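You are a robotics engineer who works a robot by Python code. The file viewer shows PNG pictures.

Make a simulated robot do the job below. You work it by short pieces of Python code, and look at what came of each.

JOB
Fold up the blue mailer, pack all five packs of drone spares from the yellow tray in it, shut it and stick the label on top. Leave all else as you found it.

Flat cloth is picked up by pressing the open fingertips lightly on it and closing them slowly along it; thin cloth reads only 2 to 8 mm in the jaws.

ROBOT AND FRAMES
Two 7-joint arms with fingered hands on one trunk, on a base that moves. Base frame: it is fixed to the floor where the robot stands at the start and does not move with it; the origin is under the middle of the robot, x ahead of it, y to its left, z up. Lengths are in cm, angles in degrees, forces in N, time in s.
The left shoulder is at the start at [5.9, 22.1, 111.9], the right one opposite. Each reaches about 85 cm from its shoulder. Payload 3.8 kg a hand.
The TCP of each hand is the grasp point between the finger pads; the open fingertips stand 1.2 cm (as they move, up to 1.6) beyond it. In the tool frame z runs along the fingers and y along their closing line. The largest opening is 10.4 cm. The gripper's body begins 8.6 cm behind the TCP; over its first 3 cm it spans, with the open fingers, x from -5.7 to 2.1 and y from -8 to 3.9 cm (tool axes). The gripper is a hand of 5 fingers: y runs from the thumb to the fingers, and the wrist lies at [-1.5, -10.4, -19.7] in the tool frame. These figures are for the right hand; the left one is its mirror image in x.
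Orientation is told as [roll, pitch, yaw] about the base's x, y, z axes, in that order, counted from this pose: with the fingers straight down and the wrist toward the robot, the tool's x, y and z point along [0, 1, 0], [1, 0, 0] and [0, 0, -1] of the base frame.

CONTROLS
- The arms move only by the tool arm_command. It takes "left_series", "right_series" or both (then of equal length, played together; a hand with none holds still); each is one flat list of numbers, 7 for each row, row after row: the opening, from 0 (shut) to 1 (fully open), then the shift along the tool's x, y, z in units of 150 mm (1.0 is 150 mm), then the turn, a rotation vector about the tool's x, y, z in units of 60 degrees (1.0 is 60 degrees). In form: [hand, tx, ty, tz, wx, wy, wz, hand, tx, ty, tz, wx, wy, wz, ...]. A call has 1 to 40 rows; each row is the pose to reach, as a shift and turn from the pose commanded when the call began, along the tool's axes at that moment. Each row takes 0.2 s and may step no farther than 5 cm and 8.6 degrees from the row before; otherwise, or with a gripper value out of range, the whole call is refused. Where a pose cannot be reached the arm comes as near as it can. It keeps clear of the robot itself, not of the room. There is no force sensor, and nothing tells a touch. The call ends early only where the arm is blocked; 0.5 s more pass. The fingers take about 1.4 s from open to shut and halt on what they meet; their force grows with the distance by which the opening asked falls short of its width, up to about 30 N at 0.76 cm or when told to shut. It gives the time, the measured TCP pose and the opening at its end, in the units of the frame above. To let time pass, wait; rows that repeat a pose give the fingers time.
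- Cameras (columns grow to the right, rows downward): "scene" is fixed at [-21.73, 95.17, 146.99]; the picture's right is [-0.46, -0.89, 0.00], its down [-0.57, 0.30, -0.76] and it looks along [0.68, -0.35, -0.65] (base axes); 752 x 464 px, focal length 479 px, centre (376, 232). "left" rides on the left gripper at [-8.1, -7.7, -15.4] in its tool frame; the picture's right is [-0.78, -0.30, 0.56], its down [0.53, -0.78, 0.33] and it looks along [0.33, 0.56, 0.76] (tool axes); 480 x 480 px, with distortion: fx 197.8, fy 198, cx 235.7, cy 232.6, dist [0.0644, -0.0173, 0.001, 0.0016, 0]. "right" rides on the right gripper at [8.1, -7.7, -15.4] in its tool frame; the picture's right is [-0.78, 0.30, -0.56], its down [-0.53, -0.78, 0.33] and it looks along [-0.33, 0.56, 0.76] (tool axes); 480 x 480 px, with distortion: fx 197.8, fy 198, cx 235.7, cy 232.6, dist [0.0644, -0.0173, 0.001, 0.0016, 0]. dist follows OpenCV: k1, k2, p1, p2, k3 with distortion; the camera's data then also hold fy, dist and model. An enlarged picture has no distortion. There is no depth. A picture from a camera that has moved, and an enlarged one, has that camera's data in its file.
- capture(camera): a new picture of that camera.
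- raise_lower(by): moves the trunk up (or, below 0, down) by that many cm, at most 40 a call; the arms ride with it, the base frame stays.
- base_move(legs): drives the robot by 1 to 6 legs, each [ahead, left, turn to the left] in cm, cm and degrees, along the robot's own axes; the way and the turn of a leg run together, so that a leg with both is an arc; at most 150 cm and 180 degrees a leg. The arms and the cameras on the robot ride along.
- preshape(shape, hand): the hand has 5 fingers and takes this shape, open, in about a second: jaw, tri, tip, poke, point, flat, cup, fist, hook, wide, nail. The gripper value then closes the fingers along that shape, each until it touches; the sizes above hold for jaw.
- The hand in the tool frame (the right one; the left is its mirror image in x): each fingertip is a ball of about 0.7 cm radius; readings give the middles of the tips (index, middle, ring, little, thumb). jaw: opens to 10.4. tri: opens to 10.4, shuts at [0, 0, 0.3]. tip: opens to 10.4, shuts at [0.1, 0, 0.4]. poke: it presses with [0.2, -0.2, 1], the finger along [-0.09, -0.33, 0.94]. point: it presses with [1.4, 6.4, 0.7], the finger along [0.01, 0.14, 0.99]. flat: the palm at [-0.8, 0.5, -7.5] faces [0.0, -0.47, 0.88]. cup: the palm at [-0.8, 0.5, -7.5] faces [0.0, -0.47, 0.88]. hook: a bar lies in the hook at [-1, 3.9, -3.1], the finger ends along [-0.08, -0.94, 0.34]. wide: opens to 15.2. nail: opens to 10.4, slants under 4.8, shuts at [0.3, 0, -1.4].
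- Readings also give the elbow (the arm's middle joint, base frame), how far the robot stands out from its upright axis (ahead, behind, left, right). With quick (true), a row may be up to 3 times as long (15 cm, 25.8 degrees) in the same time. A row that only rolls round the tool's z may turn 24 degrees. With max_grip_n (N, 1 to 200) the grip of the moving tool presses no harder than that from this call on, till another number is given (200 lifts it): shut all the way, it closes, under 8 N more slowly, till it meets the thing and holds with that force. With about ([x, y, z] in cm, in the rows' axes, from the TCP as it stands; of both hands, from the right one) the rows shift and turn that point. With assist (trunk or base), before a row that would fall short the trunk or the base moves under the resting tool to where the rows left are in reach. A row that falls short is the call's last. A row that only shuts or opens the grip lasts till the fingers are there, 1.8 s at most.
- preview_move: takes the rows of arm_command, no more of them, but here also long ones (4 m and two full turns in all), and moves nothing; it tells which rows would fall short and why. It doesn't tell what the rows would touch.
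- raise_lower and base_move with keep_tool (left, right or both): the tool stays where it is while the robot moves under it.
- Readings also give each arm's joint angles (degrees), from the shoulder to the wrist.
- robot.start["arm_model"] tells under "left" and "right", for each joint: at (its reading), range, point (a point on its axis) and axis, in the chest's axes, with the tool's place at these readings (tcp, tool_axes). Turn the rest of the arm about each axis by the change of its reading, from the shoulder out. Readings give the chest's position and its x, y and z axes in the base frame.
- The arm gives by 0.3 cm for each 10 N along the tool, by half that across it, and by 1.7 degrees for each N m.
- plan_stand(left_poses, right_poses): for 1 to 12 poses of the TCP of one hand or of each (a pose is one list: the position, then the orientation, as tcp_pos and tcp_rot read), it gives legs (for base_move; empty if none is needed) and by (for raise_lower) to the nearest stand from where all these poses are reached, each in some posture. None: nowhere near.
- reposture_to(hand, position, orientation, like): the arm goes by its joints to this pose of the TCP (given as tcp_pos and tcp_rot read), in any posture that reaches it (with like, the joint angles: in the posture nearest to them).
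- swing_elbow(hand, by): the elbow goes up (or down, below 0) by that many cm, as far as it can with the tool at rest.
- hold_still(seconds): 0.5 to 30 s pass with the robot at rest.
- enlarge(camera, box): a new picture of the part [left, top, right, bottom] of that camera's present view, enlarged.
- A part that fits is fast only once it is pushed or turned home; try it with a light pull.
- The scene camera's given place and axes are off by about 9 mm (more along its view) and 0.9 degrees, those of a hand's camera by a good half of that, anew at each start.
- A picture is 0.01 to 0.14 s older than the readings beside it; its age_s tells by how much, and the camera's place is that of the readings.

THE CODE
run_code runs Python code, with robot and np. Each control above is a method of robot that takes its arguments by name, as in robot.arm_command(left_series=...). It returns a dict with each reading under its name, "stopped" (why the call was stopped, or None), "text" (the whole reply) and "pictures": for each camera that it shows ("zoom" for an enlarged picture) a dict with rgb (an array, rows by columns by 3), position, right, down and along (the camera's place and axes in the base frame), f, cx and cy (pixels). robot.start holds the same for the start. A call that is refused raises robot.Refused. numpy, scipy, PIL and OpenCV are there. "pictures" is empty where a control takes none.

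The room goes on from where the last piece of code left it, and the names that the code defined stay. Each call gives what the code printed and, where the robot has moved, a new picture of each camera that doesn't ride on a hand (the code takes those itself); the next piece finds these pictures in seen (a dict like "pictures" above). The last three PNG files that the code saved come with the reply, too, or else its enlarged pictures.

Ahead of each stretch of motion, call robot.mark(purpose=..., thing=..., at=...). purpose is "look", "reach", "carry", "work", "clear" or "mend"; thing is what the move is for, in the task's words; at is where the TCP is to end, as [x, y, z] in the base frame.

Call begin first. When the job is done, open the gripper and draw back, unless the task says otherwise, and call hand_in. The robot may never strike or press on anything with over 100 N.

Request:
begin()

```text
The code runs in /workdir/runs/start0.
t: 0.0
left_tcp_pos: [38.02, 45.94, 94.89]
left_tcp_rot: [0.0, 0.1, 0.0]
left_grip_width: 10.36
left_shape: jaw
left_fingertips: [[-0.56, 5.8, 0.31], [1.11, 5.99, 0.34], [2.79, 5.97, -0.01], [4.29, 5.7, -1.91], [0.02, -5.87, 0.18]]
left_joint angles: [-3.4, 44.0, 49.0, 126.4, 61.6, -97.8, -1.5]
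left_elbow: [3.07, 43.97, 92.29]
right_tcp_pos: [52.42, 8.61, 103.98]
right_tcp_rot: [0.0, 0.0, 0.0]
right_grip_width: 10.35
right_shape: jaw
right_fingertips: [[0.63, 5.75, 0.29], [-1.09, 5.86, 0.43], [-2.79, 5.95, -0.03], [-4.3, 5.73, -1.87], [0.01, -5.98, 0.2]]
right_joint angles: [103.3, 8.8, -74.4, 90.6, -123.5, 98.6, -105.4]
right_elbow: [34.96, -23.97, 114.5]
trunk travel left (down, up): [-20.0, 25.6]
robot x, y, heading: [-0.15, 0.33, 0.2]
stands out: [60.1, 31.6, 52.2, 30.1]
chest position: [2.03, 0.01, 112.65]
chest axes: [[0.9851, 0.0, -0.1721], [0.0, 1.0, -0.0001], [0.1721, 0.0001, 0.9851]]
at 0 s; pictures: scene
```

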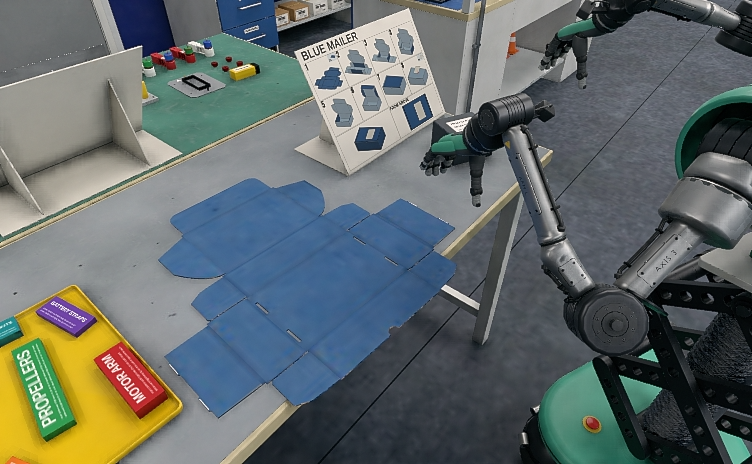

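```python
from PIL import Image
import json
print(robot.start.keys())
print({k:v for k,v in robot.start['pictures']['scene'].items() if k!='rgb'})
print(robot.start['arm_model'])
def save(p,name):
    Image.fromarray(p['rgb']).save(name)
r=robot.enlarge(camera='scene',box=[285,5,455,180]); print(r['text']); save(r['pictures']['zoom'],'card.png')
print({k:v for k,v in r['pictures']['zoom'].items() if k!='rgb'}, r['pictures']['zoom']['rgb'].shape)
r=robot.capture(camera='left'); save(r['pictures']['left'],'l.png'); print({k:v for k,v in r['pictures']['left'].items() if k!='rgb'})
r=robot.capture(camera='right'); save(r['pictures']['right'],'r.png')
```

```text
dict_keys(['stopped', 'text', 't', 'left_tcp_pos', 'left_tcp_rot', 'left_grip_width', 'left_shape', 'left_fingertips', 'left_joint angles', 'left_elbow', 'right_tcp_pos', 'right_tcp_rot', 'right_grip_width', 'right_shape', 'right_fingertips', 'right_joint angles', 'right_elbow', 'trunk travel left (down, up)', 'robot x, y, heading', 'stands out', 'chest position', 'chest axes', 'pictures', 'arm_model'])
{'position': array([-21.73,  95.17, 146.99]), 'right': array([-0.4617, -0.8871,  0.    ]), 'down': array([-0.5731,  0.2982, -0.7633]), 'along': array([ 0.6771, -0.3524, -0.646 ]), 'f': 479.0, 'cx': 376.0, 'cy': 232.0, 'age_s': 0.098}
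{'left': {'at': [-3.42, 43.95, 49.04, 126.4, 61.64, -97.83, -1.48], 'range': [[-66.0, 170.0], [-23.0, 147.0], [-147.0, 147.0], [2.0, 144.0], [-164.0, 164.0], [-115.0, 115.0], [-172.0, 172.0]], 'point': [[3.97, 15.19, 0.02], [3.97, 22.1, 0.03], [3.59, 28.18, -6.27], [4.75, 43.97, -19.53], [11.91, 46.85, -11.82], [24.78, 47.42, 6.39], [28.79, 47.42, 2.63]], 'axis': [[0.0, -1.0, -0.0001], [0.9982, 0.0, -0.0594], [0.0428, -0.6942, 0.7186], [0.7268, -0.4719, -0.4991], [-0.5771, -0.0256, -0.8163], [0.0176, -0.9997, 0.0189], [-0.7303, 0.0001, 0.6832]], 'slides': [False, False, False, False, False, False, False], 'tcp': [38.46, 45.92, -11.25], 'tool_axes': [[0.0001, 1.0, -0.0001], [0.9851, 0.0, 0.1721], [0.1721, -0.0001, -0.9851]]}, 'right': {'at': [103.29, 8.76, -74.36, 90.57, -123.48, 98.55, -105.43], 'range': [[-66.0, 170.0], [-23.0, 147.0], [-147.0, 147.0], [2.0, 144.0], [-164.0, 164.0], [-115.0, 115.0], [-172.0, 172.0]], 'point': [[3.97, -15.22, 0.02], [3.97, -22.12, 0.02], [12.4, -23.46, 2.01], [32.3, -23.76, 7.54], [35.89, -14.17, 11.3], [37.48, 7.08, 17.86], [41.49, 7.09, 14.1]], 'axis': [[0.0, -1.0, -0.0001], [0.2301, 0.0001, -0.9732], [0.9618, -0.1523, 0.2274], [-0.2615, -0.2665, 0.9277], [0.0711, 0.9532, 0.2939], [-0.6586, 0.2662, -0.7039], [0.7303, 0.0002, -0.6832]], 'slides': [False, False, False, False, False, False, False], 'tcp': [51.16, 8.59, 0.22], 'tool_axes': [[0.0, 1.0, 0.0002], [0.9851, -0.0001, 0.1721], [0.1721, 0.0002, -0.9851]]}}
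2.65 times; it has an f, cx and cy of its own
{'position': array([-21.73,  95.17, 146.99]), 'right': array([-0.4617, -0.8871,  0.    ]), 'down': array([-0.5731,  0.2982, -0.7633]), 'along': array([ 0.6771, -0.3524, -0.646 ]), 'f': 1270.0, 'cx': 391.9, 'cy': 601.9, 'age_s': 0.098} (464, 752, 3)
{'position': array([ 30.28,  37.86, 110.23]), 'right': array([-0.2967, -0.776 , -0.5566]), 'down': array([-0.7763,  0.5354, -0.3327]), 'along': array([ 0.5562,  0.3333, -0.7613]), 'f': 197.8, 'cx': 235.7, 'cy': 232.6, 'fy': 198.0, 'dist': array([ 0.0644, -0.0173,  0.001 ,  0.0016,  0.    ]), 'model': 'radial', 'age_s': 0.091}
at 0 s; pictures: card.png, l.png, r.png
```

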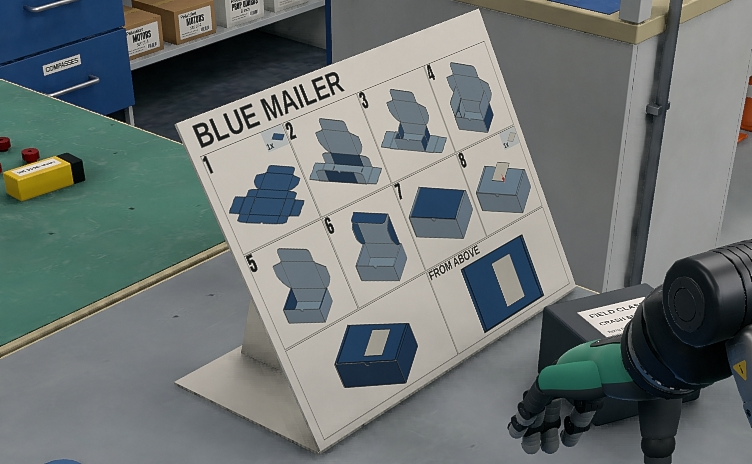

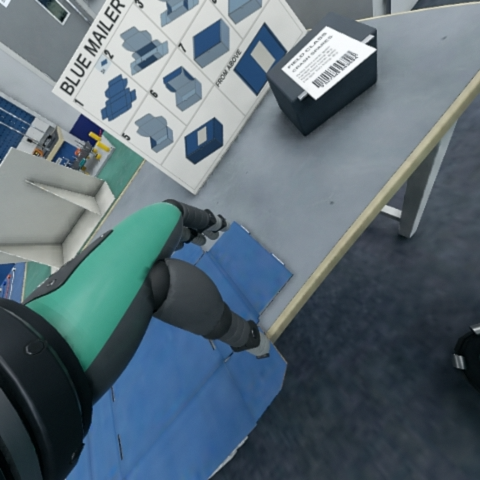

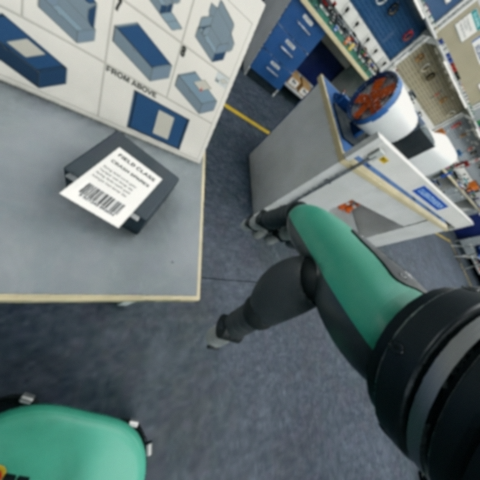

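```python
def zoom(box,name,cam='scene'):
    r=robot.enlarge(camera=cam,box=box); p=r['pictures']['zoom']; save(p,name); return p
zoom([305,30,385,100],'c1.png')
zoom([355,18,435,88],'c2.png')
zoom([320,70,400,155],'c3.png')
```

```text
at 0 s; pictures: c1.png, c2.png, c3.png
```

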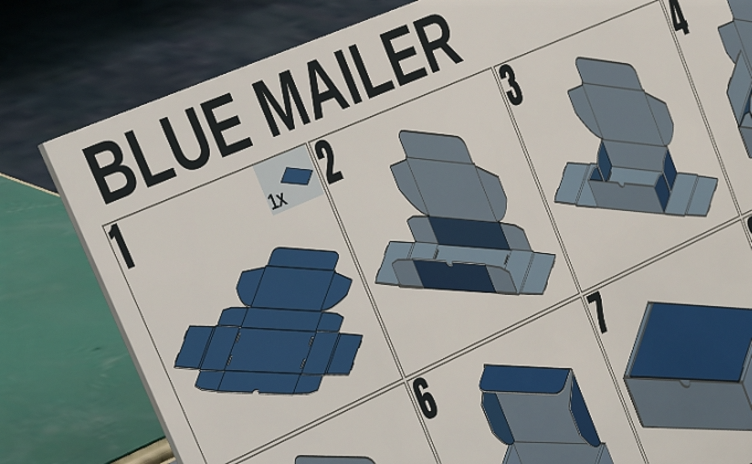

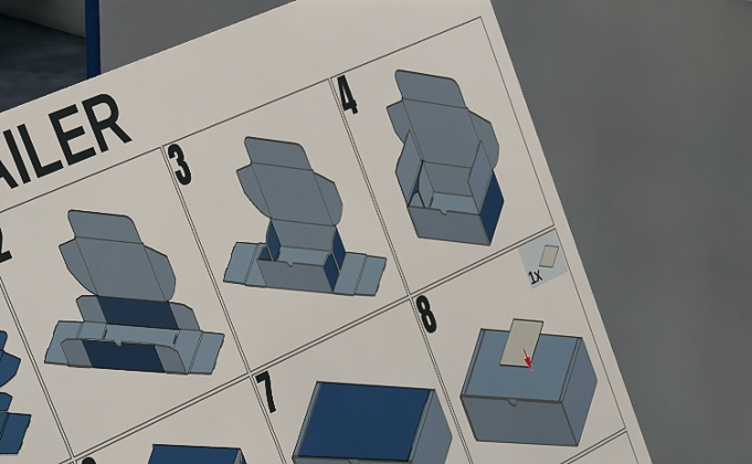

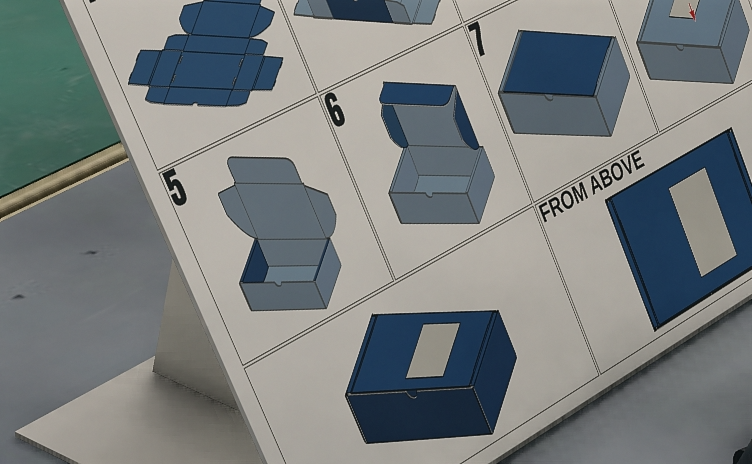

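```python
zoom([370,55,450,135],'c4.png')
Z1=zoom([150,165,470,425],'m1.png')
Z2=zoom([0,270,200,464],'m2.png')
```

```text
at 0 s; pictures: c4.png, m1.png, m2.png
```

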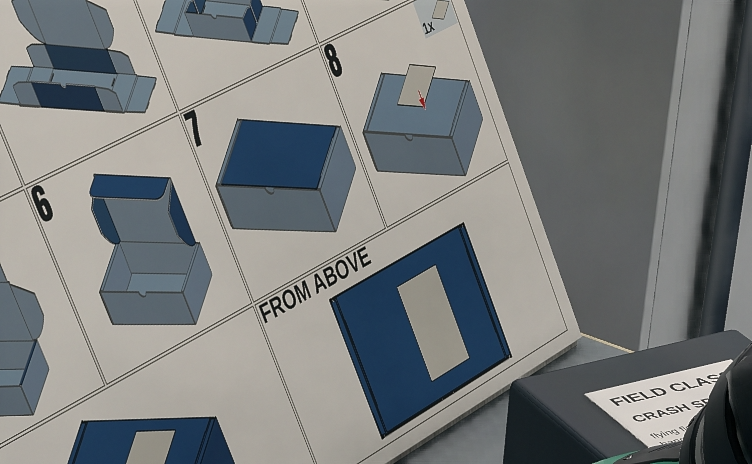

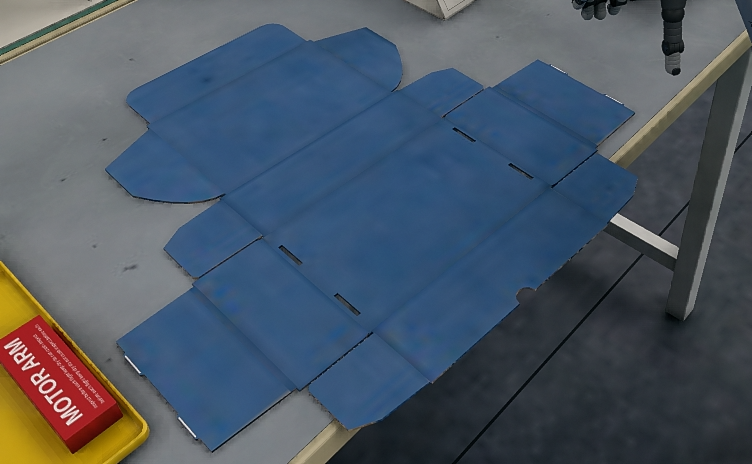

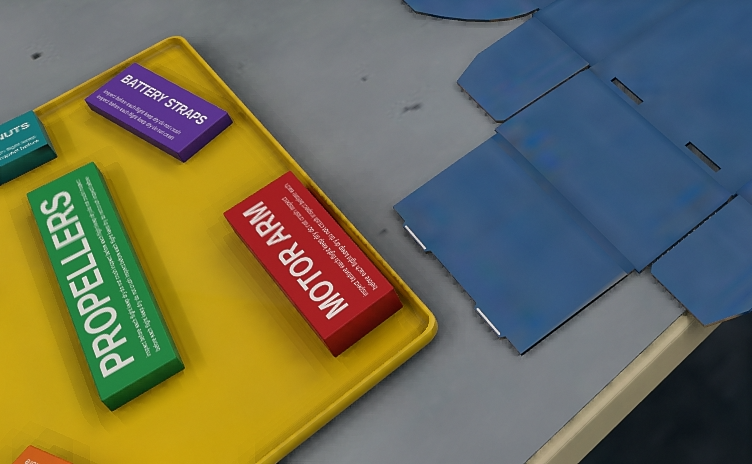

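```python
import cv2
S0=robot.capture(camera='scene')['pictures']['scene']
L0=robot.capture(camera='left')['pictures']['left']
R0=robot.capture(camera='right')['pictures']['right']
Za=zoom([345,185,470,300],'a.png')
Zb=zoom([180,200,320,400],'b.png','left')
Zc=zoom([60,300,300,480],'c.png','left')
for z in (Za,Zb,Zc): print({k:v for k,v in z.items() if k!='rgb'}, z['rgb'].shape)
```

```text
{'position': array([-21.73,  95.17, 146.99]), 'right': array([-0.4617, -0.8871,  0.    ]), 'down': array([-0.5731,  0.2982, -0.7633]), 'along': array([ 0.6771, -0.3524, -0.646 ]), 'f': 1932.6, 'cx': 248.9, 'cy': 189.6, 'age_s': 0.098} (464, 752, 3)
{'position': array([ 30.28,  37.86, 110.23]), 'right': array([-0.2967, -0.776 , -0.5566]), 'down': array([-0.7763,  0.5354, -0.3327]), 'along': array([ 0.5562,  0.3333, -0.7613]), 'f': 490.5, 'cx': 205.6, 'cy': 80.5, 'age_s': 0.091} (480, 480, 3)
{'position': array([ 30.28,  37.86, 110.23]), 'right': array([-0.2967, -0.776 , -0.5566]), 'down': array([-0.7763,  0.5354, -0.3327]), 'along': array([ 0.5562,  0.3333, -0.7613]), 'f': 408.3, 'cx': 349.3, 'cy': -11.2, 'age_s': 0.091} (480, 480, 3)
at 0 s; pictures: a.png, b.png, c.png
```

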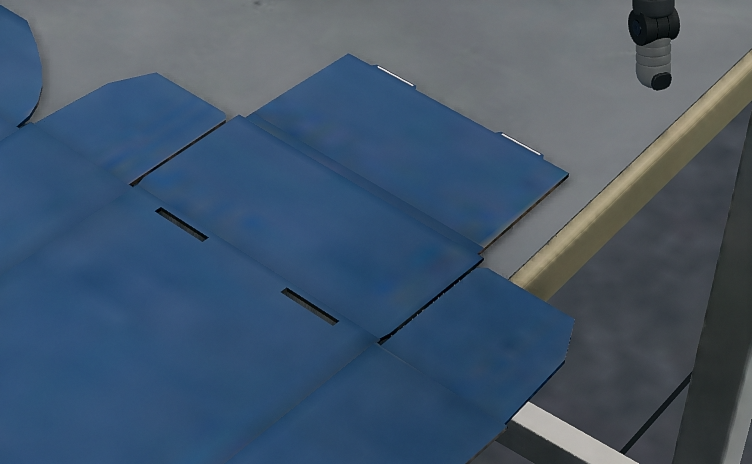

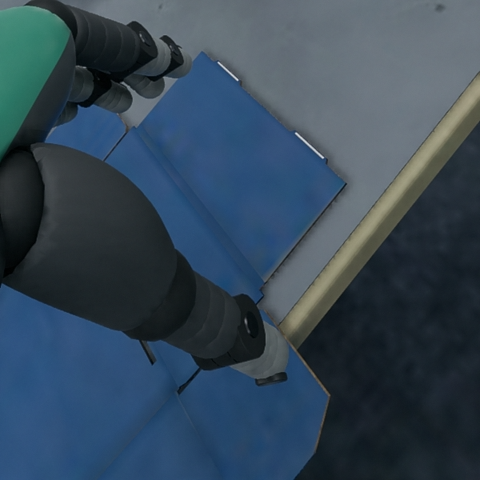

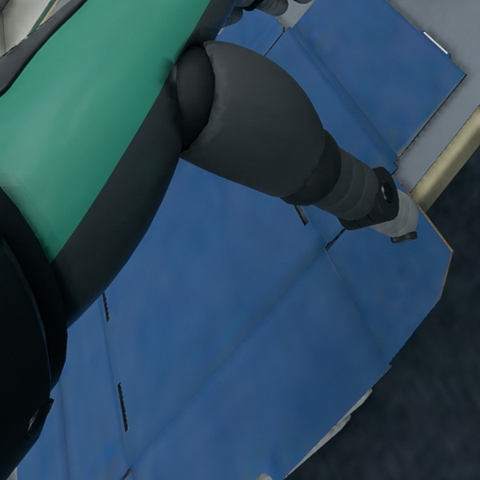

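```python
def ray(p,u,v):
    if 'dist' in p and p.get('dist') is not None:
        K=np.array([[p['f'],0,p['cx']],[0,p.get('fy',p['f']),p['cy']],[0,0,1]])
        x,y=cv2.undistortPoints(np.array([[[u,v]]],float),K,np.array(p['dist']))[0,0]
    else:
        x=(u-p['cx'])/p['f']; y=(v-p['cy'])/p['f']
    d=np.array(p['along'])+x*np.array(p['right'])+y*np.array(p['down'])
    return np.array(p['position'],float), d/np.linalg.norm(d)
def onz(p,u,v,z):
    o,d=ray(p,u,v); return o+d*(z-o[2])/d[2]
def tri(*obs):
    A=np.zeros((3,3)); b=np.zeros(3); rs=[]
    for p,u,v in obs:
        o,d=ray(p,u,v); M=np.eye(3)-np.outer(d,d); A+=M; b+=M@o; rs.append((o,M))
    X=np.linalg.solve(A,b)
    return X,[float(np.linalg.norm(M@(X-o))) for o,M in rs]
def proj(p,X):
    X=np.atleast_2d(np.array(X,float))-np.array(p['position'])
    c=np.stack([X@np.array(p['right']),X@np.array(p['down']),X@np.array(p['along'])],-1)
    x=c[:,0]/c[:,2]; y=c[:,1]/c[:,2]
    if 'dist' in p and p.get('dist') is not None:
        k1,k2,p1,p2,k3=p['dist']; r2=x*x+y*y; s=1+k1*r2+k2*r2*r2+k3*r2**3
        x,y=x*s+2*p1*x*y+p2*(r2+2*x*x), y*s+p1*(r2+2*y*y)+2*p2*x*y
    return np.stack([p['f']*x+p['cx'],p.get('fy',p['f'])*y+p['cy']],-1)
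np.set_printoptions(precision=2,suppress=True,linewidth=160)
for a,b in [((349,54),(203,51)),((569,175),(346,183)),((574,318),(330,396)),((380,343),(178,392)),((484,259),(263,295)),((565,361),(315,451))]:
    print(tri((Za,*a),(Zb,*b)))
print(tri((Z1,358,313),(Zc,126,430)),tri((Z1,301,263),(Zc,108,320)),tri((Z1,371,333),(Zc,130,470)))
```

```text
(array([53.45, 49.52, 82.38]), [0.2944974272222035, 0.2944974272222114])
(array([39.26, 44.32, 82.15]), [0.2409788811839473, 0.24097888118394417])
(array([30.12, 50.2 , 82.18]), [0.3804300654824749, 0.3804300654824663])
(array([32.92, 59.45, 82.22]), [0.3253412843826138, 0.32534128438262216])
(array([35.77, 51.81, 82.14]), [0.27190699354648645, 0.2719069935464869])
(array([28.13, 52.12, 81.97]), [0.3239336343809554, 0.3239336343809606])
(array([26.54, 83.7 , 82.59]), [0.4867789269421636, 0.4867789269421684]) (array([34.64, 86.58, 82.67]), [0.4382372887650626, 0.43823728876503815]) (array([24.1, 83.4, 82.4]), [0.46827771160437026, 0.46827771160434967])
at 0 s; pictures: none, as the robot has not moved
```

```python
from PIL import ImageDraw
def tiles(boxes):
    return [robot.enlarge(camera='scene',box=b)['pictures']['zoom'] for b in boxes]
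def ortho(ps,z,xr,yr,s=10,grid=5,name=None):
    # picture: up = +x, left = +y
    xs=np.arange(xr[1],xr[0],-1/s); ys=np.arange(yr[1],yr[0],-1/s)
    X,Y=np.meshgrid(xs,ys,indexing='ij'); P=np.stack([X.ravel(),Y.ravel(),np.full(X.size,z)],-1)
    out=np.zeros((len(xs),len(ys),3),np.uint8)
    for p in ps:
        uv=proj(p,P).astype(np.float32).reshape(len(xs),len(ys),2)
        h,w=p['rgb'].shape[:2]
        front=((P-np.array(p['position']))@np.array(p['along'])>0).reshape(len(xs),len(ys))
        m=(uv[...,0]>=0)&(uv[...,0]<w-1)&(uv[...,1]>=0)&(uv[...,1]<h-1)&front
        im=cv2.remap(np.ascontiguousarray(p['rgb']),uv[...,0],uv[...,1],cv2.INTER_LINEAR)
        out[m]=im[m]
    I=Image.fromarray(out); d=ImageDraw.Draw(I,'RGBA')
    if grid:
        for x in range(int(np.ceil(xr[0]/grid))*grid,int(xr[1])+1,grid):
            r_=(xr[1]-x)*s; d.line([0,r_,I.width,r_],fill=(255,255,255,50)); d.text((2,r_),str(x),fill=(255,255,0))
        for y in range(int(np.ceil(yr[0]/grid))*grid,int(yr[1])+1,grid):
            c=(yr[1]-y)*s; d.line([c,0,c,I.height],fill=(255,255,255,50)); d.text((c+2,2),str(y),fill=(255,255,0))
    if name: I.save(name)
    return I
T0=[S0]+tiles([[x,y,x+188,y+116] for x in (0,140,300) for y in (150,250,348)])
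ortho(T0,82.2,(0,100),(0,135),s=9,name='o.png')
```

```text
at 0 s; pictures: o.png
```

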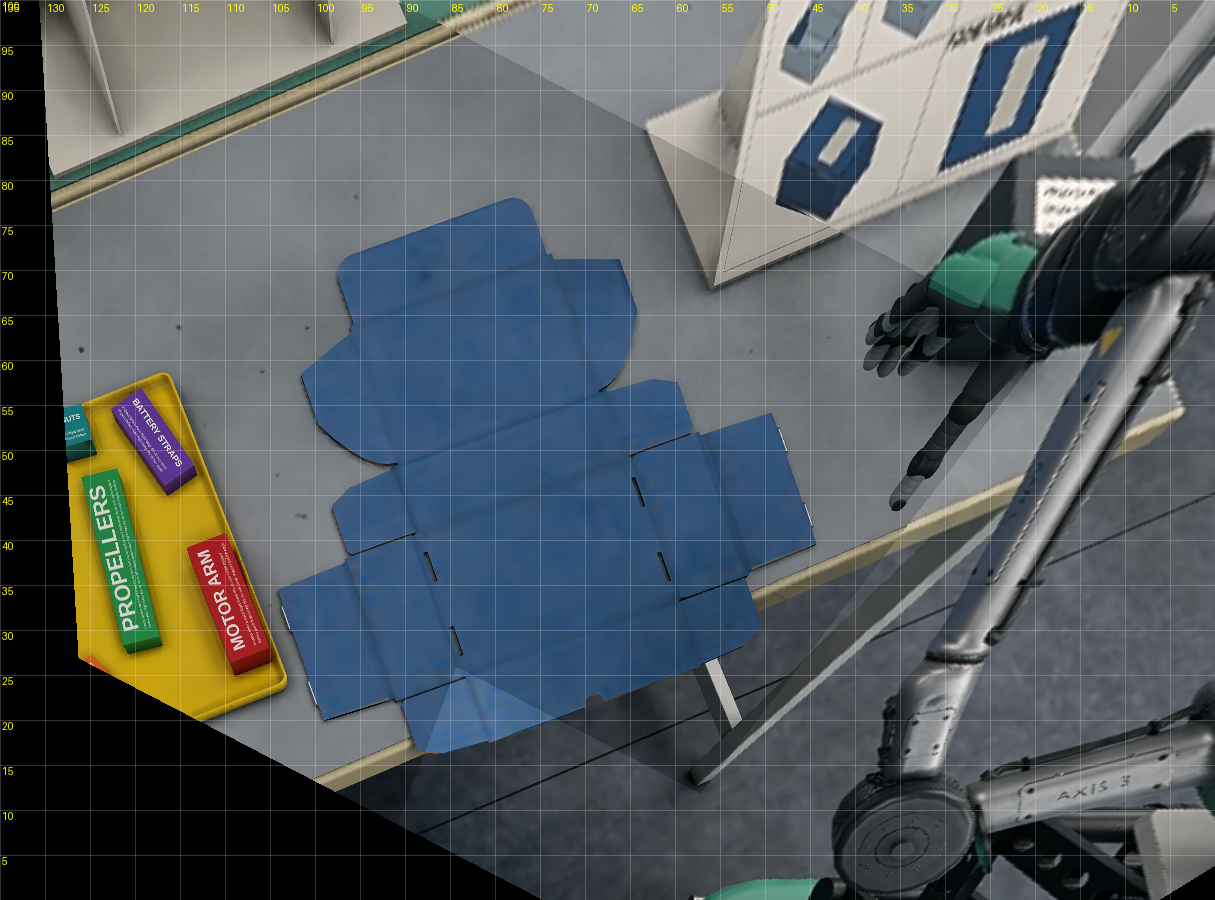

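```python
def Rz(a):
    a=np.radians(a); return np.array([[np.cos(a),-np.sin(a),0],[np.sin(a),np.cos(a),0],[0,0,1]])
def ortho2(ps,z,c,ang,ur,vr,s=10,grid=5,name=None,gain=1.0):
    us=np.arange(ur[1],ur[0],-1/s); vs=np.arange(vr[1],vr[0],-1/s)
    U,V=np.meshgrid(us,vs,indexing='ij'); P=np.stack([U.ravel(),V.ravel(),np.zeros(U.size)],-1)@Rz(ang).T+np.array([c[0],c[1],z])
    out=np.zeros((len(us),len(vs),3),np.uint8)
    for p in ps:
        uv=proj(p,P).astype(np.float32).reshape(len(us),len(vs),2)
        h,w=p['rgb'].shape[:2]
        dd=(P-np.array(p['position'])); dd/=np.linalg.norm(dd,axis=1)[:,None]
        front=(dd@np.array(p['along'])>0.45).reshape(len(us),len(vs))
        m=(uv[...,0]>=0)&(uv[...,0]<w-1)&(uv[...,1]>=0)&(uv[...,1]<h-1)&front
        im=cv2.remap(np.ascontiguousarray(p['rgb']),uv[...,0],uv[...,1],cv2.INTER_LINEAR)
        out[m]=im[m]
    out=np.clip(out.astype(float)*gain,0,255).astype(np.uint8)
    I=Image.fromarray(out); d=ImageDraw.Draw(I,'RGBA')
    if grid:
        for x in range(int(np.ceil(ur[0]/grid))*grid,int(ur[1])+1,grid):
            r_=(ur[1]-x)*s; d.line([0,r_,I.width,r_],fill=(255,255,255,45)); d.text((2,r_),str(x),fill=(255,255,0))
        for y in range(int(np.ceil(vr[0]/grid))*grid,int(vr[1])+1,grid):
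            c_=(vr[1]-y)*s; d.line([c_,0,c_,I.height],fill=(255,255,255,45)); d.text((c_+2,2),str(y),fill=(255,255,0))
    if name: I.save(name)
    return I
T1=[S0]+tiles([[x,y,x+125,y+77] for x in (140,240,340) for y in (165,225,285,345)])
ortho2(T1,82.2,(37,74.7),20,(-20,42),(-32,32),s=20,name='o.png',gain=1.4)
```

```text
at 0 s; pictures: o.png
```

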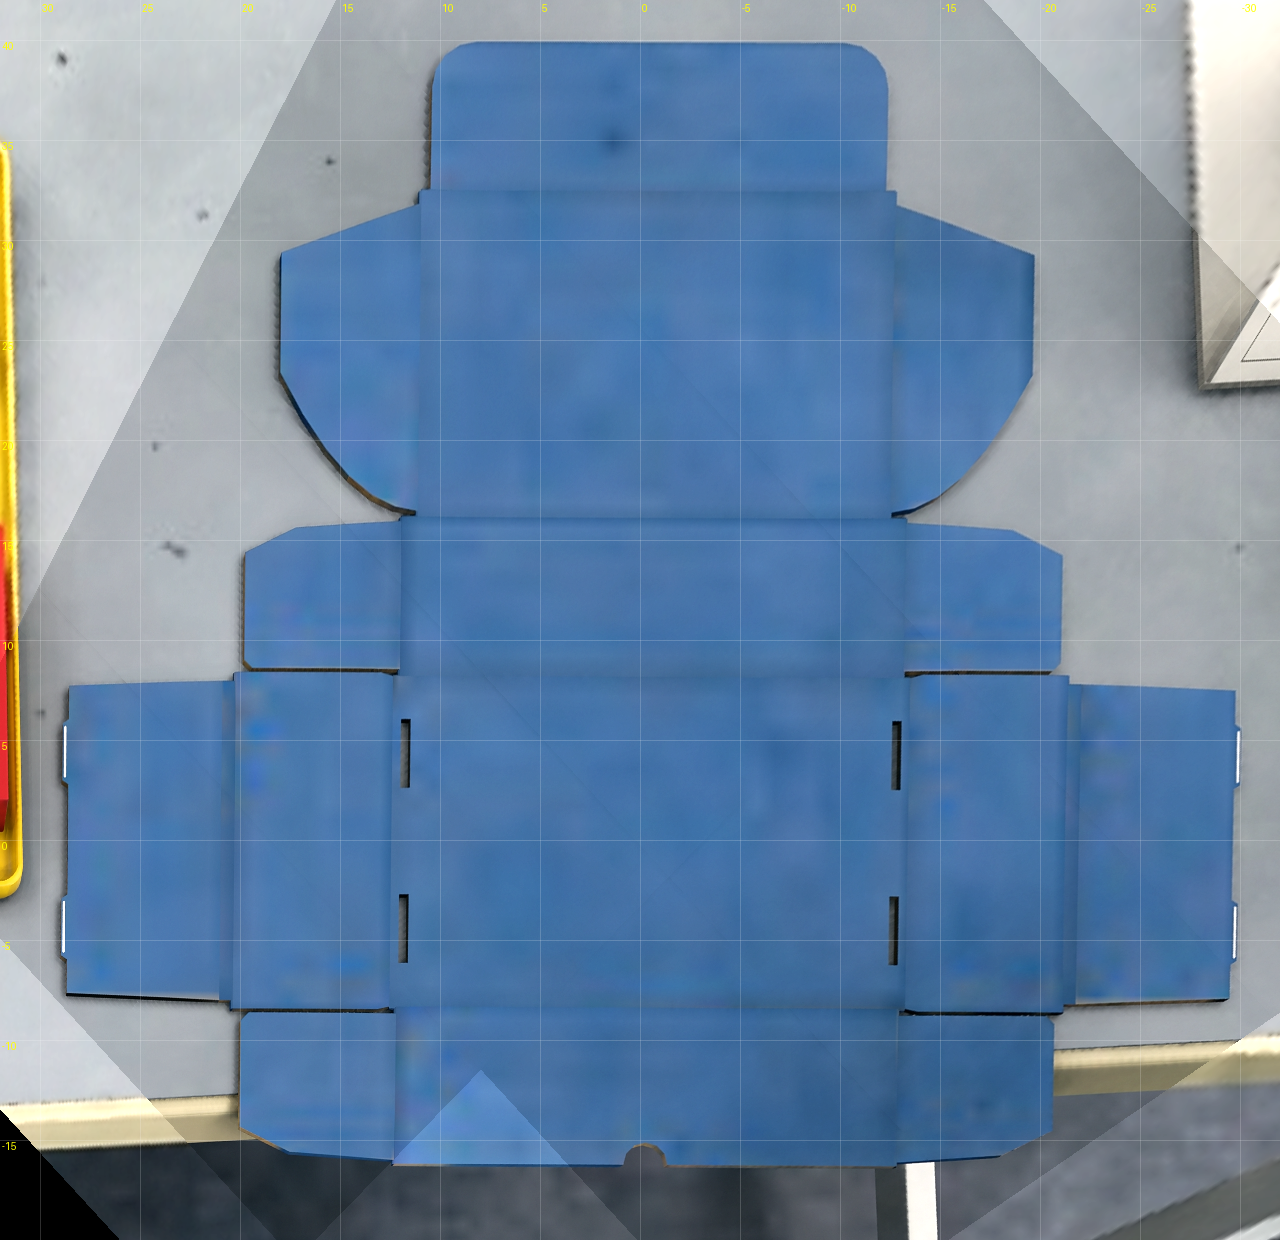

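```python
zoom([155,340,280,420],'a.png')
zoom([150,190,275,290],'b.png')
zoom([410,135,535,215],'c.png')
```

```text
at 0 s; pictures: a.png, b.png, c.png
```

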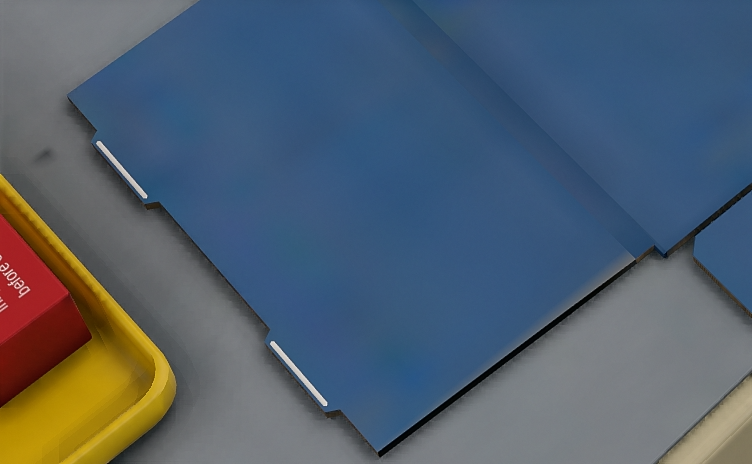

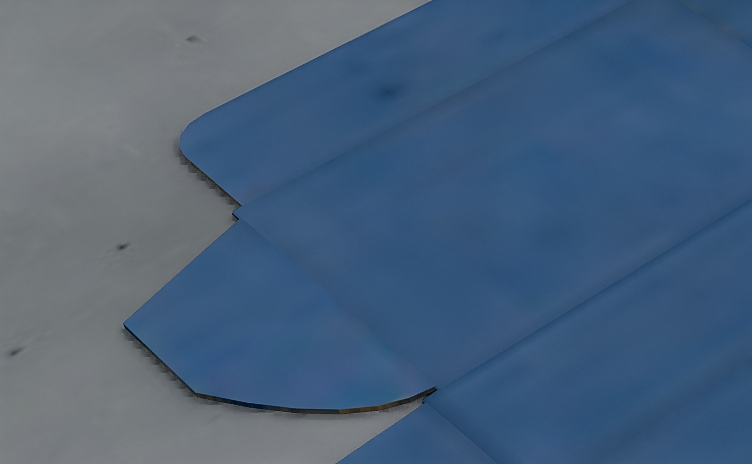

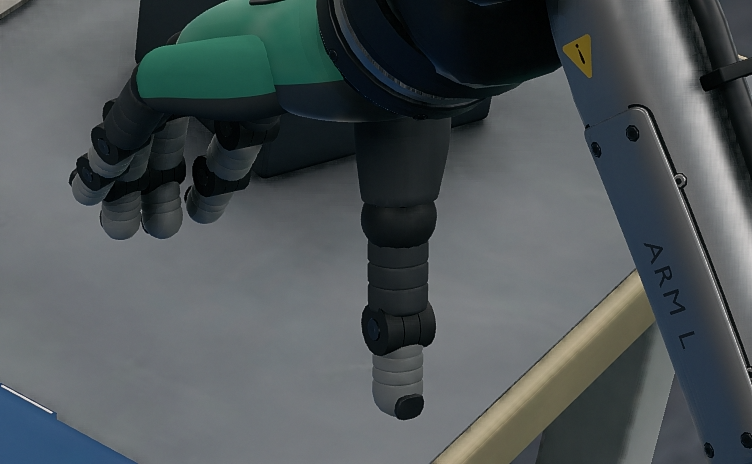

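```python
zoom([520,0,660,95],'a.png')
zoom([50,110,200,260],'b.png','right')
zoom([260,10,400,150],'c.png','left')
```

```text
at 0 s; pictures: a.png, b.png, c.png
```

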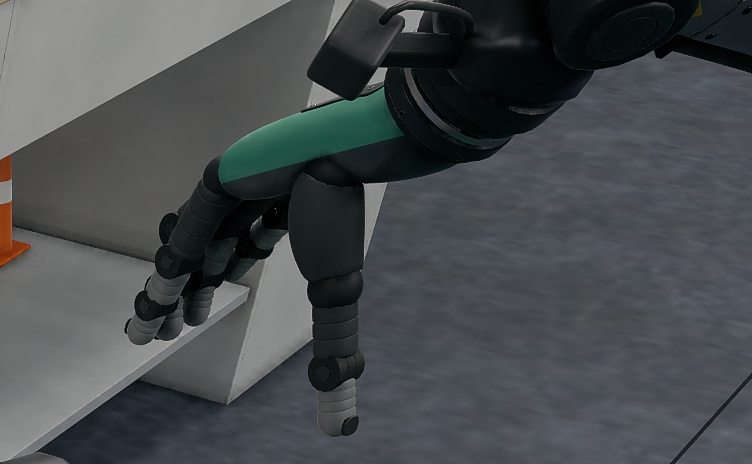

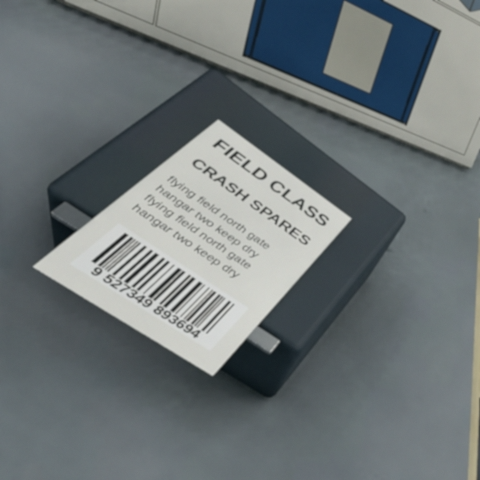

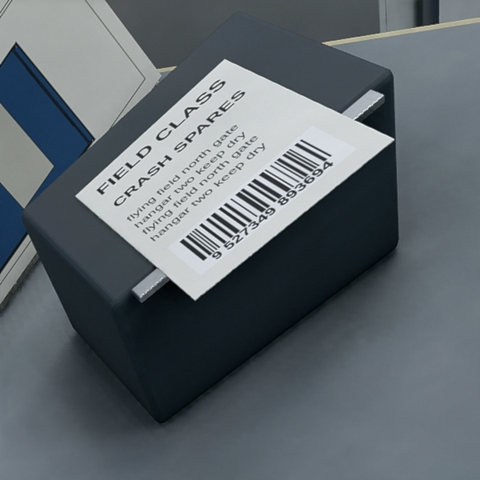

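```python
Zr=zoom([50,110,200,260],'b.png','right'); Zl=zoom([260,10,400,150],'c.png','left')
lab=[]
for a,b in [((219,120),(226,59)),((351,218),(-1,-1)),((215,375),(394,139)),((33,267),(195,300)),((219,120),(75,194)),((351,218),(226,59))]:
    if b[0]>0: print(a,b,tri((Zr,*a),(Zl,*b)))
print('block',tri((Zr,272,398),(Zl,398,256)), tri((Zr,53,214),(Zl,137,299)),tri((Zr,276,350),(Zl,385,98)))
C0=np.array([37,74.7,0.])
def toW(X,c=C0,a=20): return (np.array(X,float)-c)@Rz(a)
for nm,uv in dict(card_l=(349,175),card_foot=(294,149),tab_corner=(553,152),edge1=(470,228),edge2=(230,455),back1=(0,244),back2=(310,98)).items():
    X=onz(S0,*uv,82.0); print(nm,X,toW(X))
```

```text
(219, 120) (226, 59) (array([62.49, 24.72, 93.7 ]), [1.6487514764382674, 1.6487514764382478])
(215, 375) (394, 139) (array([56.63, 20.72, 88.52]), [0.3547454322598471, 0.35474543225983995])
(33, 267) (195, 300) (array([56.87, 28.58, 88.45]), [0.35244344882679324, 0.3524434488267755])
(219, 120) (75, 194) (array([68.66, 28.24, 88.48]), [0.5095010142602825, 0.5095010142602819])
(351, 218) (226, 59) (array([68.24, 20.45, 88.52]), [0.452244559744419, 0.45224455974441047])
block (array([60.18, 18.55, 80.22]), [0.3204039371539643, 0.3204039371539502]) (array([59.53, 29.77, 88.22]), [0.46193849248032354, 0.4619384924803408]) (array([59.29, 19.34, 88.17]), [0.3127732983284585, 0.3127732983284626])
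card_l [68.56 55.62 82.  ] [ 23.13 -28.73  82.  ]
card_foot [86.49 63.26 82.  ] [ 42.59 -27.67  82.  ]
tab_corner [53.75  3.67 82.  ] [ -8.55 -72.47  82.  ]
edge1 [38.35 41.42 82.  ] [-10.11 -31.73  82.  ]
edge2 [14.03 98.86 82.  ] [-13.32  30.56  82.  ]
back1 [ 78.44 129.51  82.  ] [57.69 37.33 82.  ]
back2 [113.68  48.04  82.  ] [ 62.94 -51.27  82.  ]
at 0 s; pictures: b.png, c.png
```

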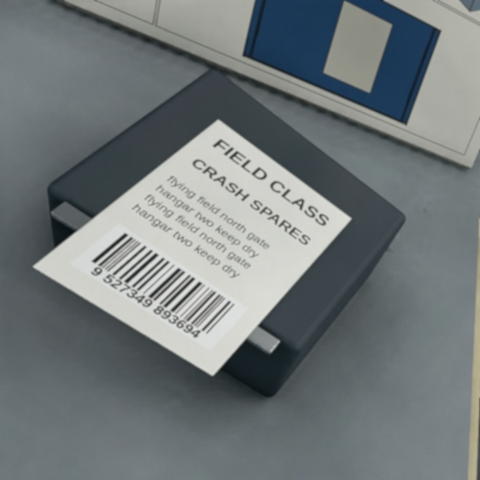

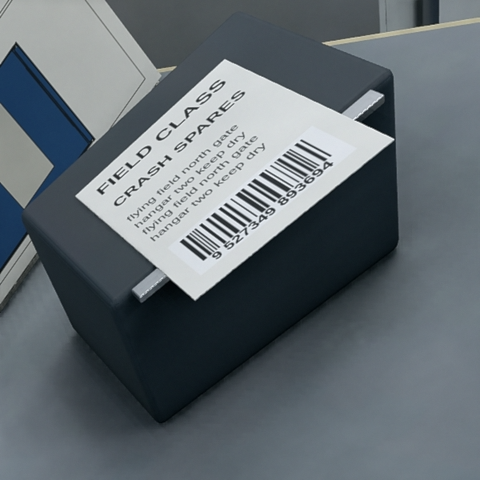

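```python
from scipy.spatial.transform import Rotation as Rot
R00=np.array([[0,1,0],[1,0,0],[0,0,-1.]]).T
def rpy2R(r): return Rot.from_euler('xyz',r,degrees=True).as_matrix()@R00
def R2rpy(R): return Rot.from_matrix(R@R00.T).as_euler('xyz',degrees=True)
st=robot.start
def tipsW(st,h): return np.array(st[h+'_tcp_pos'])+np.array(st[h+'_fingertips'])@rpy2R(st[h+'_tcp_rot']).T
def markpts(p,X,name,rad=0.7,sc=1):
    I=Image.fromarray(p['rgb']).resize((p['rgb'].shape[1]*sc,p['rgb'].shape[0]*sc),Image.LANCZOS); d=ImageDraw.Draw(I)
    for x in np.atleast_2d(X):
        u,v=proj(p,x)[0]*sc; r_=rad*p['f']/((x-p['position'])@p['along'])*sc
        d.ellipse([u-r_,v-r_,u+r_,v+r_],outline=(255,0,0))
    I.save(name)
Za=zoom([425,165,505,215],'a.png'); markpts(Za,tipsW(st,'left'),'a.png')
Zb=zoom([215,300,295,380],'b.png','left'); markpts(Zb,tipsW(st,'left'),'b.png',sc=2)
Zc=zoom([530,45,610,95],'c.png'); markpts(Zc,tipsW(st,'right'),'c.png')
```

```text
at 0 s; pictures: a.png, b.png, c.png
```

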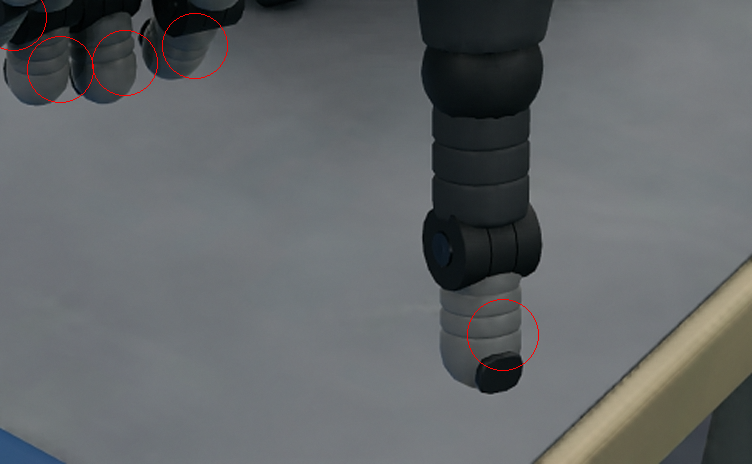

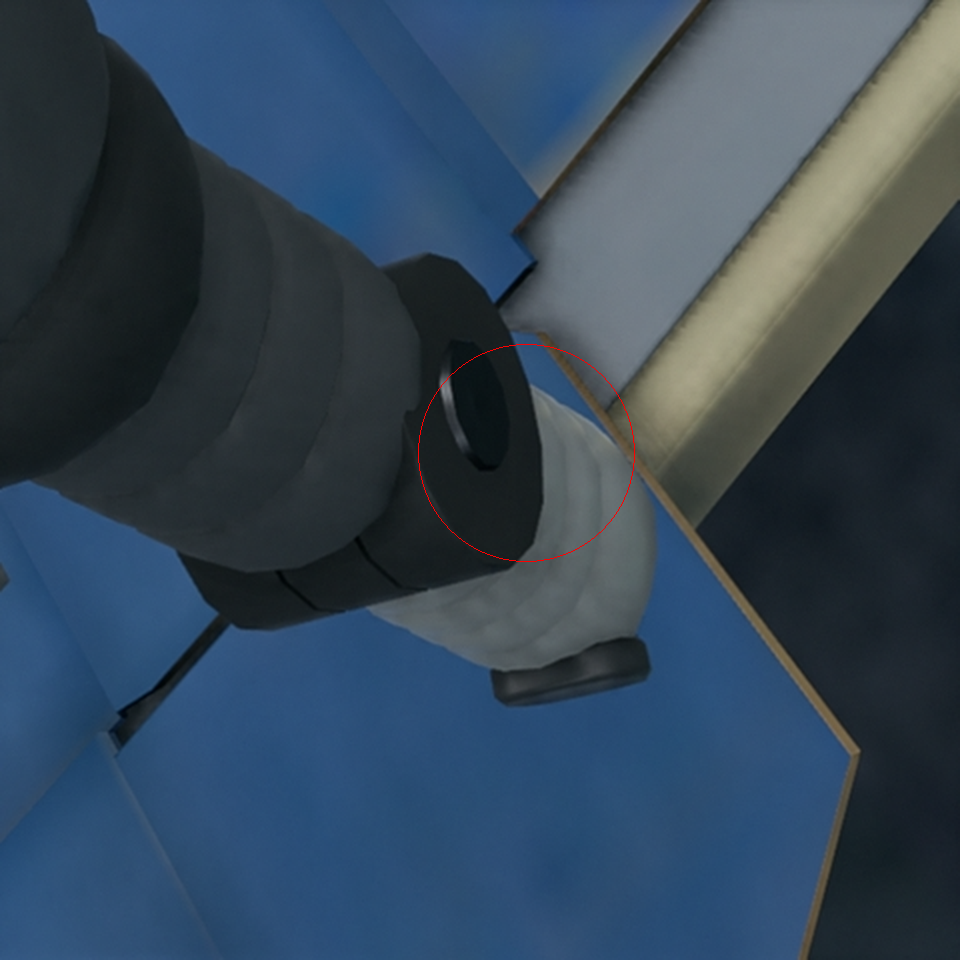

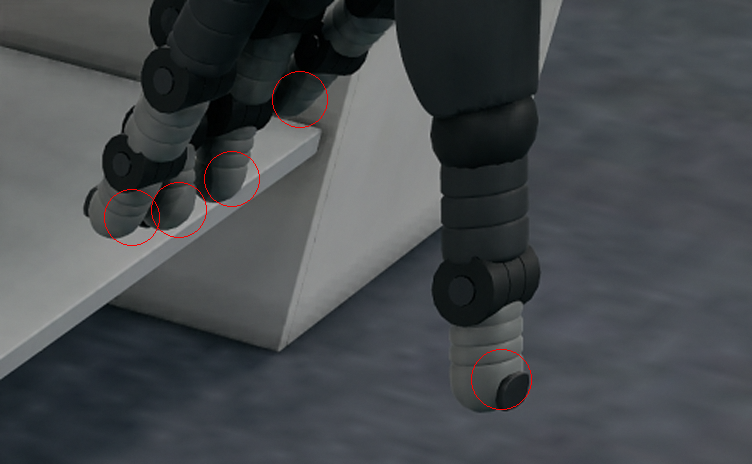

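```python
from scipy.optimize import least_squares
AM=robot.start['arm_model']
def fk(h,q):
    m=AM[h]; R=np.eye(3); t=np.zeros(3); pts=[]
    for i in range(7):
        a=np.array(m['axis'][i]); a=a/np.linalg.norm(a); p=np.array(m['point'][i])
        pts.append(R@p+t)
        Ri=Rot.from_rotvec(a*np.radians(q[i]-m['at'][i])).as_matrix()
        t=R@(p-Ri@p)+t; R=R@Ri
    return R@np.array(m['tcp'])+t, R@np.array(m['tool_axes']).T, np.array(pts)
def chest(st): return np.array(st['chest position']), np.array(st['chest axes']).T
def ik(h,P,R,cp,cR,q0,reg=0.002):
    Pc=cR.T@(P-cp); Rc=cR.T@R; rg=np.array(AM[h]['range'])
    def f(q):
        p,r,_=fk(h,q)
        return np.r_[p-Pc, Rot.from_matrix(r@Rc.T).as_rotvec()*30, reg*(q-q0)]
    s=least_squares(f,np.clip(q0,rg[:,0]+3.1,rg[:,1]-3.1),bounds=(rg[:,0]+3,rg[:,1]-3),max_nfev=60)
    return s.x, np.linalg.norm(s.fun[:6]), fk(h,s.x)[2]@cR.T+cp
cp,cR=chest(st)
for h in ('left','right'):
    p,r,pts=fk(h,st[h+'_joint angles']); print(cR@p+cp, R2rpy(cR@r)); print((pts@cR.T+cp-np.array(st[h+'_tcp_pos']))@rpy2R(st[h+'_tcp_rot']))
import time; t0=time.time()
# poses in the box frame (right hand)
poses={'front_lift':([-10,-5,87],[0,-55,0]),'front_push':([-2,-5,92],[0,-45,0]),'hold':([0,-5,83],[0,0,45]),'side_out':([0,-26,87],[0,-50,90]),
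'side_top':([0,-5,95],[0,-20,90]),'roll':([0,-12,85],[0,0,90]),'back':([12,-15,85],[0,-45,90]),'lidtop':([10,-8,112],[0,-30,45]),'ear':([-8,-20,86],[0,0,30]),'lid_far':([30,-15,86],[0,-40,70])}
for su,dz in [(-50,0),(-50,12),(-56,12),(-50,22)]:
    print(su,dz)
    for k,(P,r) in poses.items():
        q,e,pts=ik('right',np.array(P,float),rpy2R(r),cp+[su,0,dz],cR,np.array([40,40,-20,90,-90,80,-40.]))
        print('  ',k,q.round(0),round(e,2),pts[3].round(0))
print(time.time()-t0)
```

```text
[38.01 45.94 94.96] [ 0.07 -0.02 -0.03]
[[-30.74 -32.11 -17.04]
 [-23.83 -32.1  -17.05]
 [-17.75 -33.55 -10.91]
 [ -1.95 -34.66   2.34]
 [  0.92 -26.28  -4.03]
 [  1.47 -10.5  -19.78]
 [  1.48  -7.18 -15.4 ]]
[ 52.48   8.55 104.05] [-0.06 -0.02 -0.08]
[[-23.82 -46.48  -8.01]
 [-30.72 -46.48  -8.01]
 [-32.07 -37.83  -8.52]
 [-32.38 -17.28 -10.54]
 [-22.79 -13.09 -13.62]
 [ -1.53 -10.39 -19.8 ]
 [ -1.53  -7.09 -15.4 ]]
-50 0
   front_lift [ 131.  -20. -144.  137. -141.  112.   -7.] 3.67 [-20. -10. 124.]
   front_push [ 133.    7. -144.  135. -161.   97.  -30.] 0.0 [-18. -24. 126.]
   hold [  65.   44.  -66.  112. -124.   61. -162.] 0.02 [-25. -41. 100.]
   side_out [ 42.  47. -25.  62. -41.  95.  86.] 0.0 [-31. -43.  96.]
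   side_top [ 59.  37. -38.  97. -78.  76. 132.] 0.0 [-24. -38.  98.]
   roll [ 52.  37. -36.  96. -97.  87. 129.] 0.01 [-26. -38.  95.]
   back [ 76.  17. -38.  11. -58.  97.  73.] 0.33 [-17. -29. 102.]
   lidtop [ 157.   41. -144.  103.  -10.   12.  136.] 0.01 [-30. -40. 130.]
   ear [  32.   79.  -33.  136. -120.   57. -154.] 0.0 [-39. -50. 106.]
   lid_far [ 81.  13. -38.  11. -61.  66.  81.] 7.69 [-16. -27. 105.]
-50 12
   front_lift [ 103.   -7. -144.  117. -161.  112.  -28.] 9.13 [-15. -17. 123.]
   front_push [ 112.   -1. -144.  119. -161.  103.  -30.] 4.04 [-15. -20. 128.]
   hold [  55.   41.  -71.  101. -134.   48. -165.] 0.0 [-26. -39. 108.]
   side_out [ 48.  30. -16.  29. -65. 108.  67.] 0.0 [-26. -36. 106.]
   side_top [ 45.  33. -35.  91. -86.  73. 119.] 0.0 [-27. -36. 104.]
   roll [  37.   26.  -27.   86. -112.   85.  114.] 0.0 [-29. -34. 101.]
   back [ 67.  17. -55.  11. -41.  90.  62.] 4.24 [-19. -28. 110.]
   lidtop [ 139.   47. -138.  107.   30.    0.   81.] 0.01 [-26. -42. 136.]
   ear [  30.   72.  -51.  126. -139.   44. -151.] 0.0 [-39. -49. 114.]
   lid_far [ 72.  12. -41.  11. -54.  61.  71.] 10.9 [-17. -27. 112.]
-56 12
   front_lift [ 101.   -7. -144.  110. -161.  112.  -30.] 8.17 [-21. -17. 122.]
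   front_push [ 113.    1. -144.  110. -161.   92.  -34.] 4.61 [-21. -21. 128.]
   hold [  70.   36.  -85.   86. -120.   40. -169.] 0.0 [-28. -37. 112.]
   side_out [ 63.  27. -43.  11. -47. 105.  60.] 3.07 [-27. -34. 110.]
   side_top [ 55.  25. -37.  73. -86.  76. 112.] 0.0 [-29. -33. 106.]
   roll [  51.   22.  -34.   67. -107.   82.  108.] 0.01 [-30. -32. 105.]
   back [ 69.  16. -46.  11. -51.  85.  64.] 8.39 [-24. -28. 111.]
   lidtop [ 109.   48. -102.   91.  -74.   18.  169.] 0.02 [-29. -42. 127.]
   ear [  44.   65.  -59.  114. -131.   45. -158.] 0.01 [-41. -48. 113.]
   lid_far [ 74.  12. -45.  11. -51.  55.  72.] 15.48 [-23. -26. 113.]
-50 22
   front_lift [  85.  -10. -144.   98. -161.  112.  -31.] 12.56 [-17. -15. 125.]
   front_push [  97.   -4. -144.  103. -161.  101.  -33.] 7.75 [-15. -18. 130.]
   hold [  55.   35.  -83.   85. -137.   33. -163.] 0.0 [-26. -36. 116.]
   side_out [ 52.  27. -42.  11. -48. 103.  50.] 4.04 [-24. -34. 116.]
   side_top [ 39.  28. -36.  80. -88.  69. 105.] 0.0 [-29. -34. 112.]
   roll [  36.   22.  -31.   70. -113.   75.  102.] 0.0 [-30. -32. 110.]
   back [ 59.  15. -47.  11. -49.  83.  55.] 8.51 [-21. -28. 117.]
   lidtop [ 91.  56. -95. 104.  64. -12.  18.] 0.01 [-26. -45. 131.]
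   ear [  32.   64.  -64.  112. -151.   33. -146.] 0.0 [-37. -47. 121.]
   lid_far [ 65.  11. -35.  11. -57.  56.  64.] 14.68 [-19. -26. 119.]
7.065461874008179
at 0 s; pictures: none, as the robot has not moved
```

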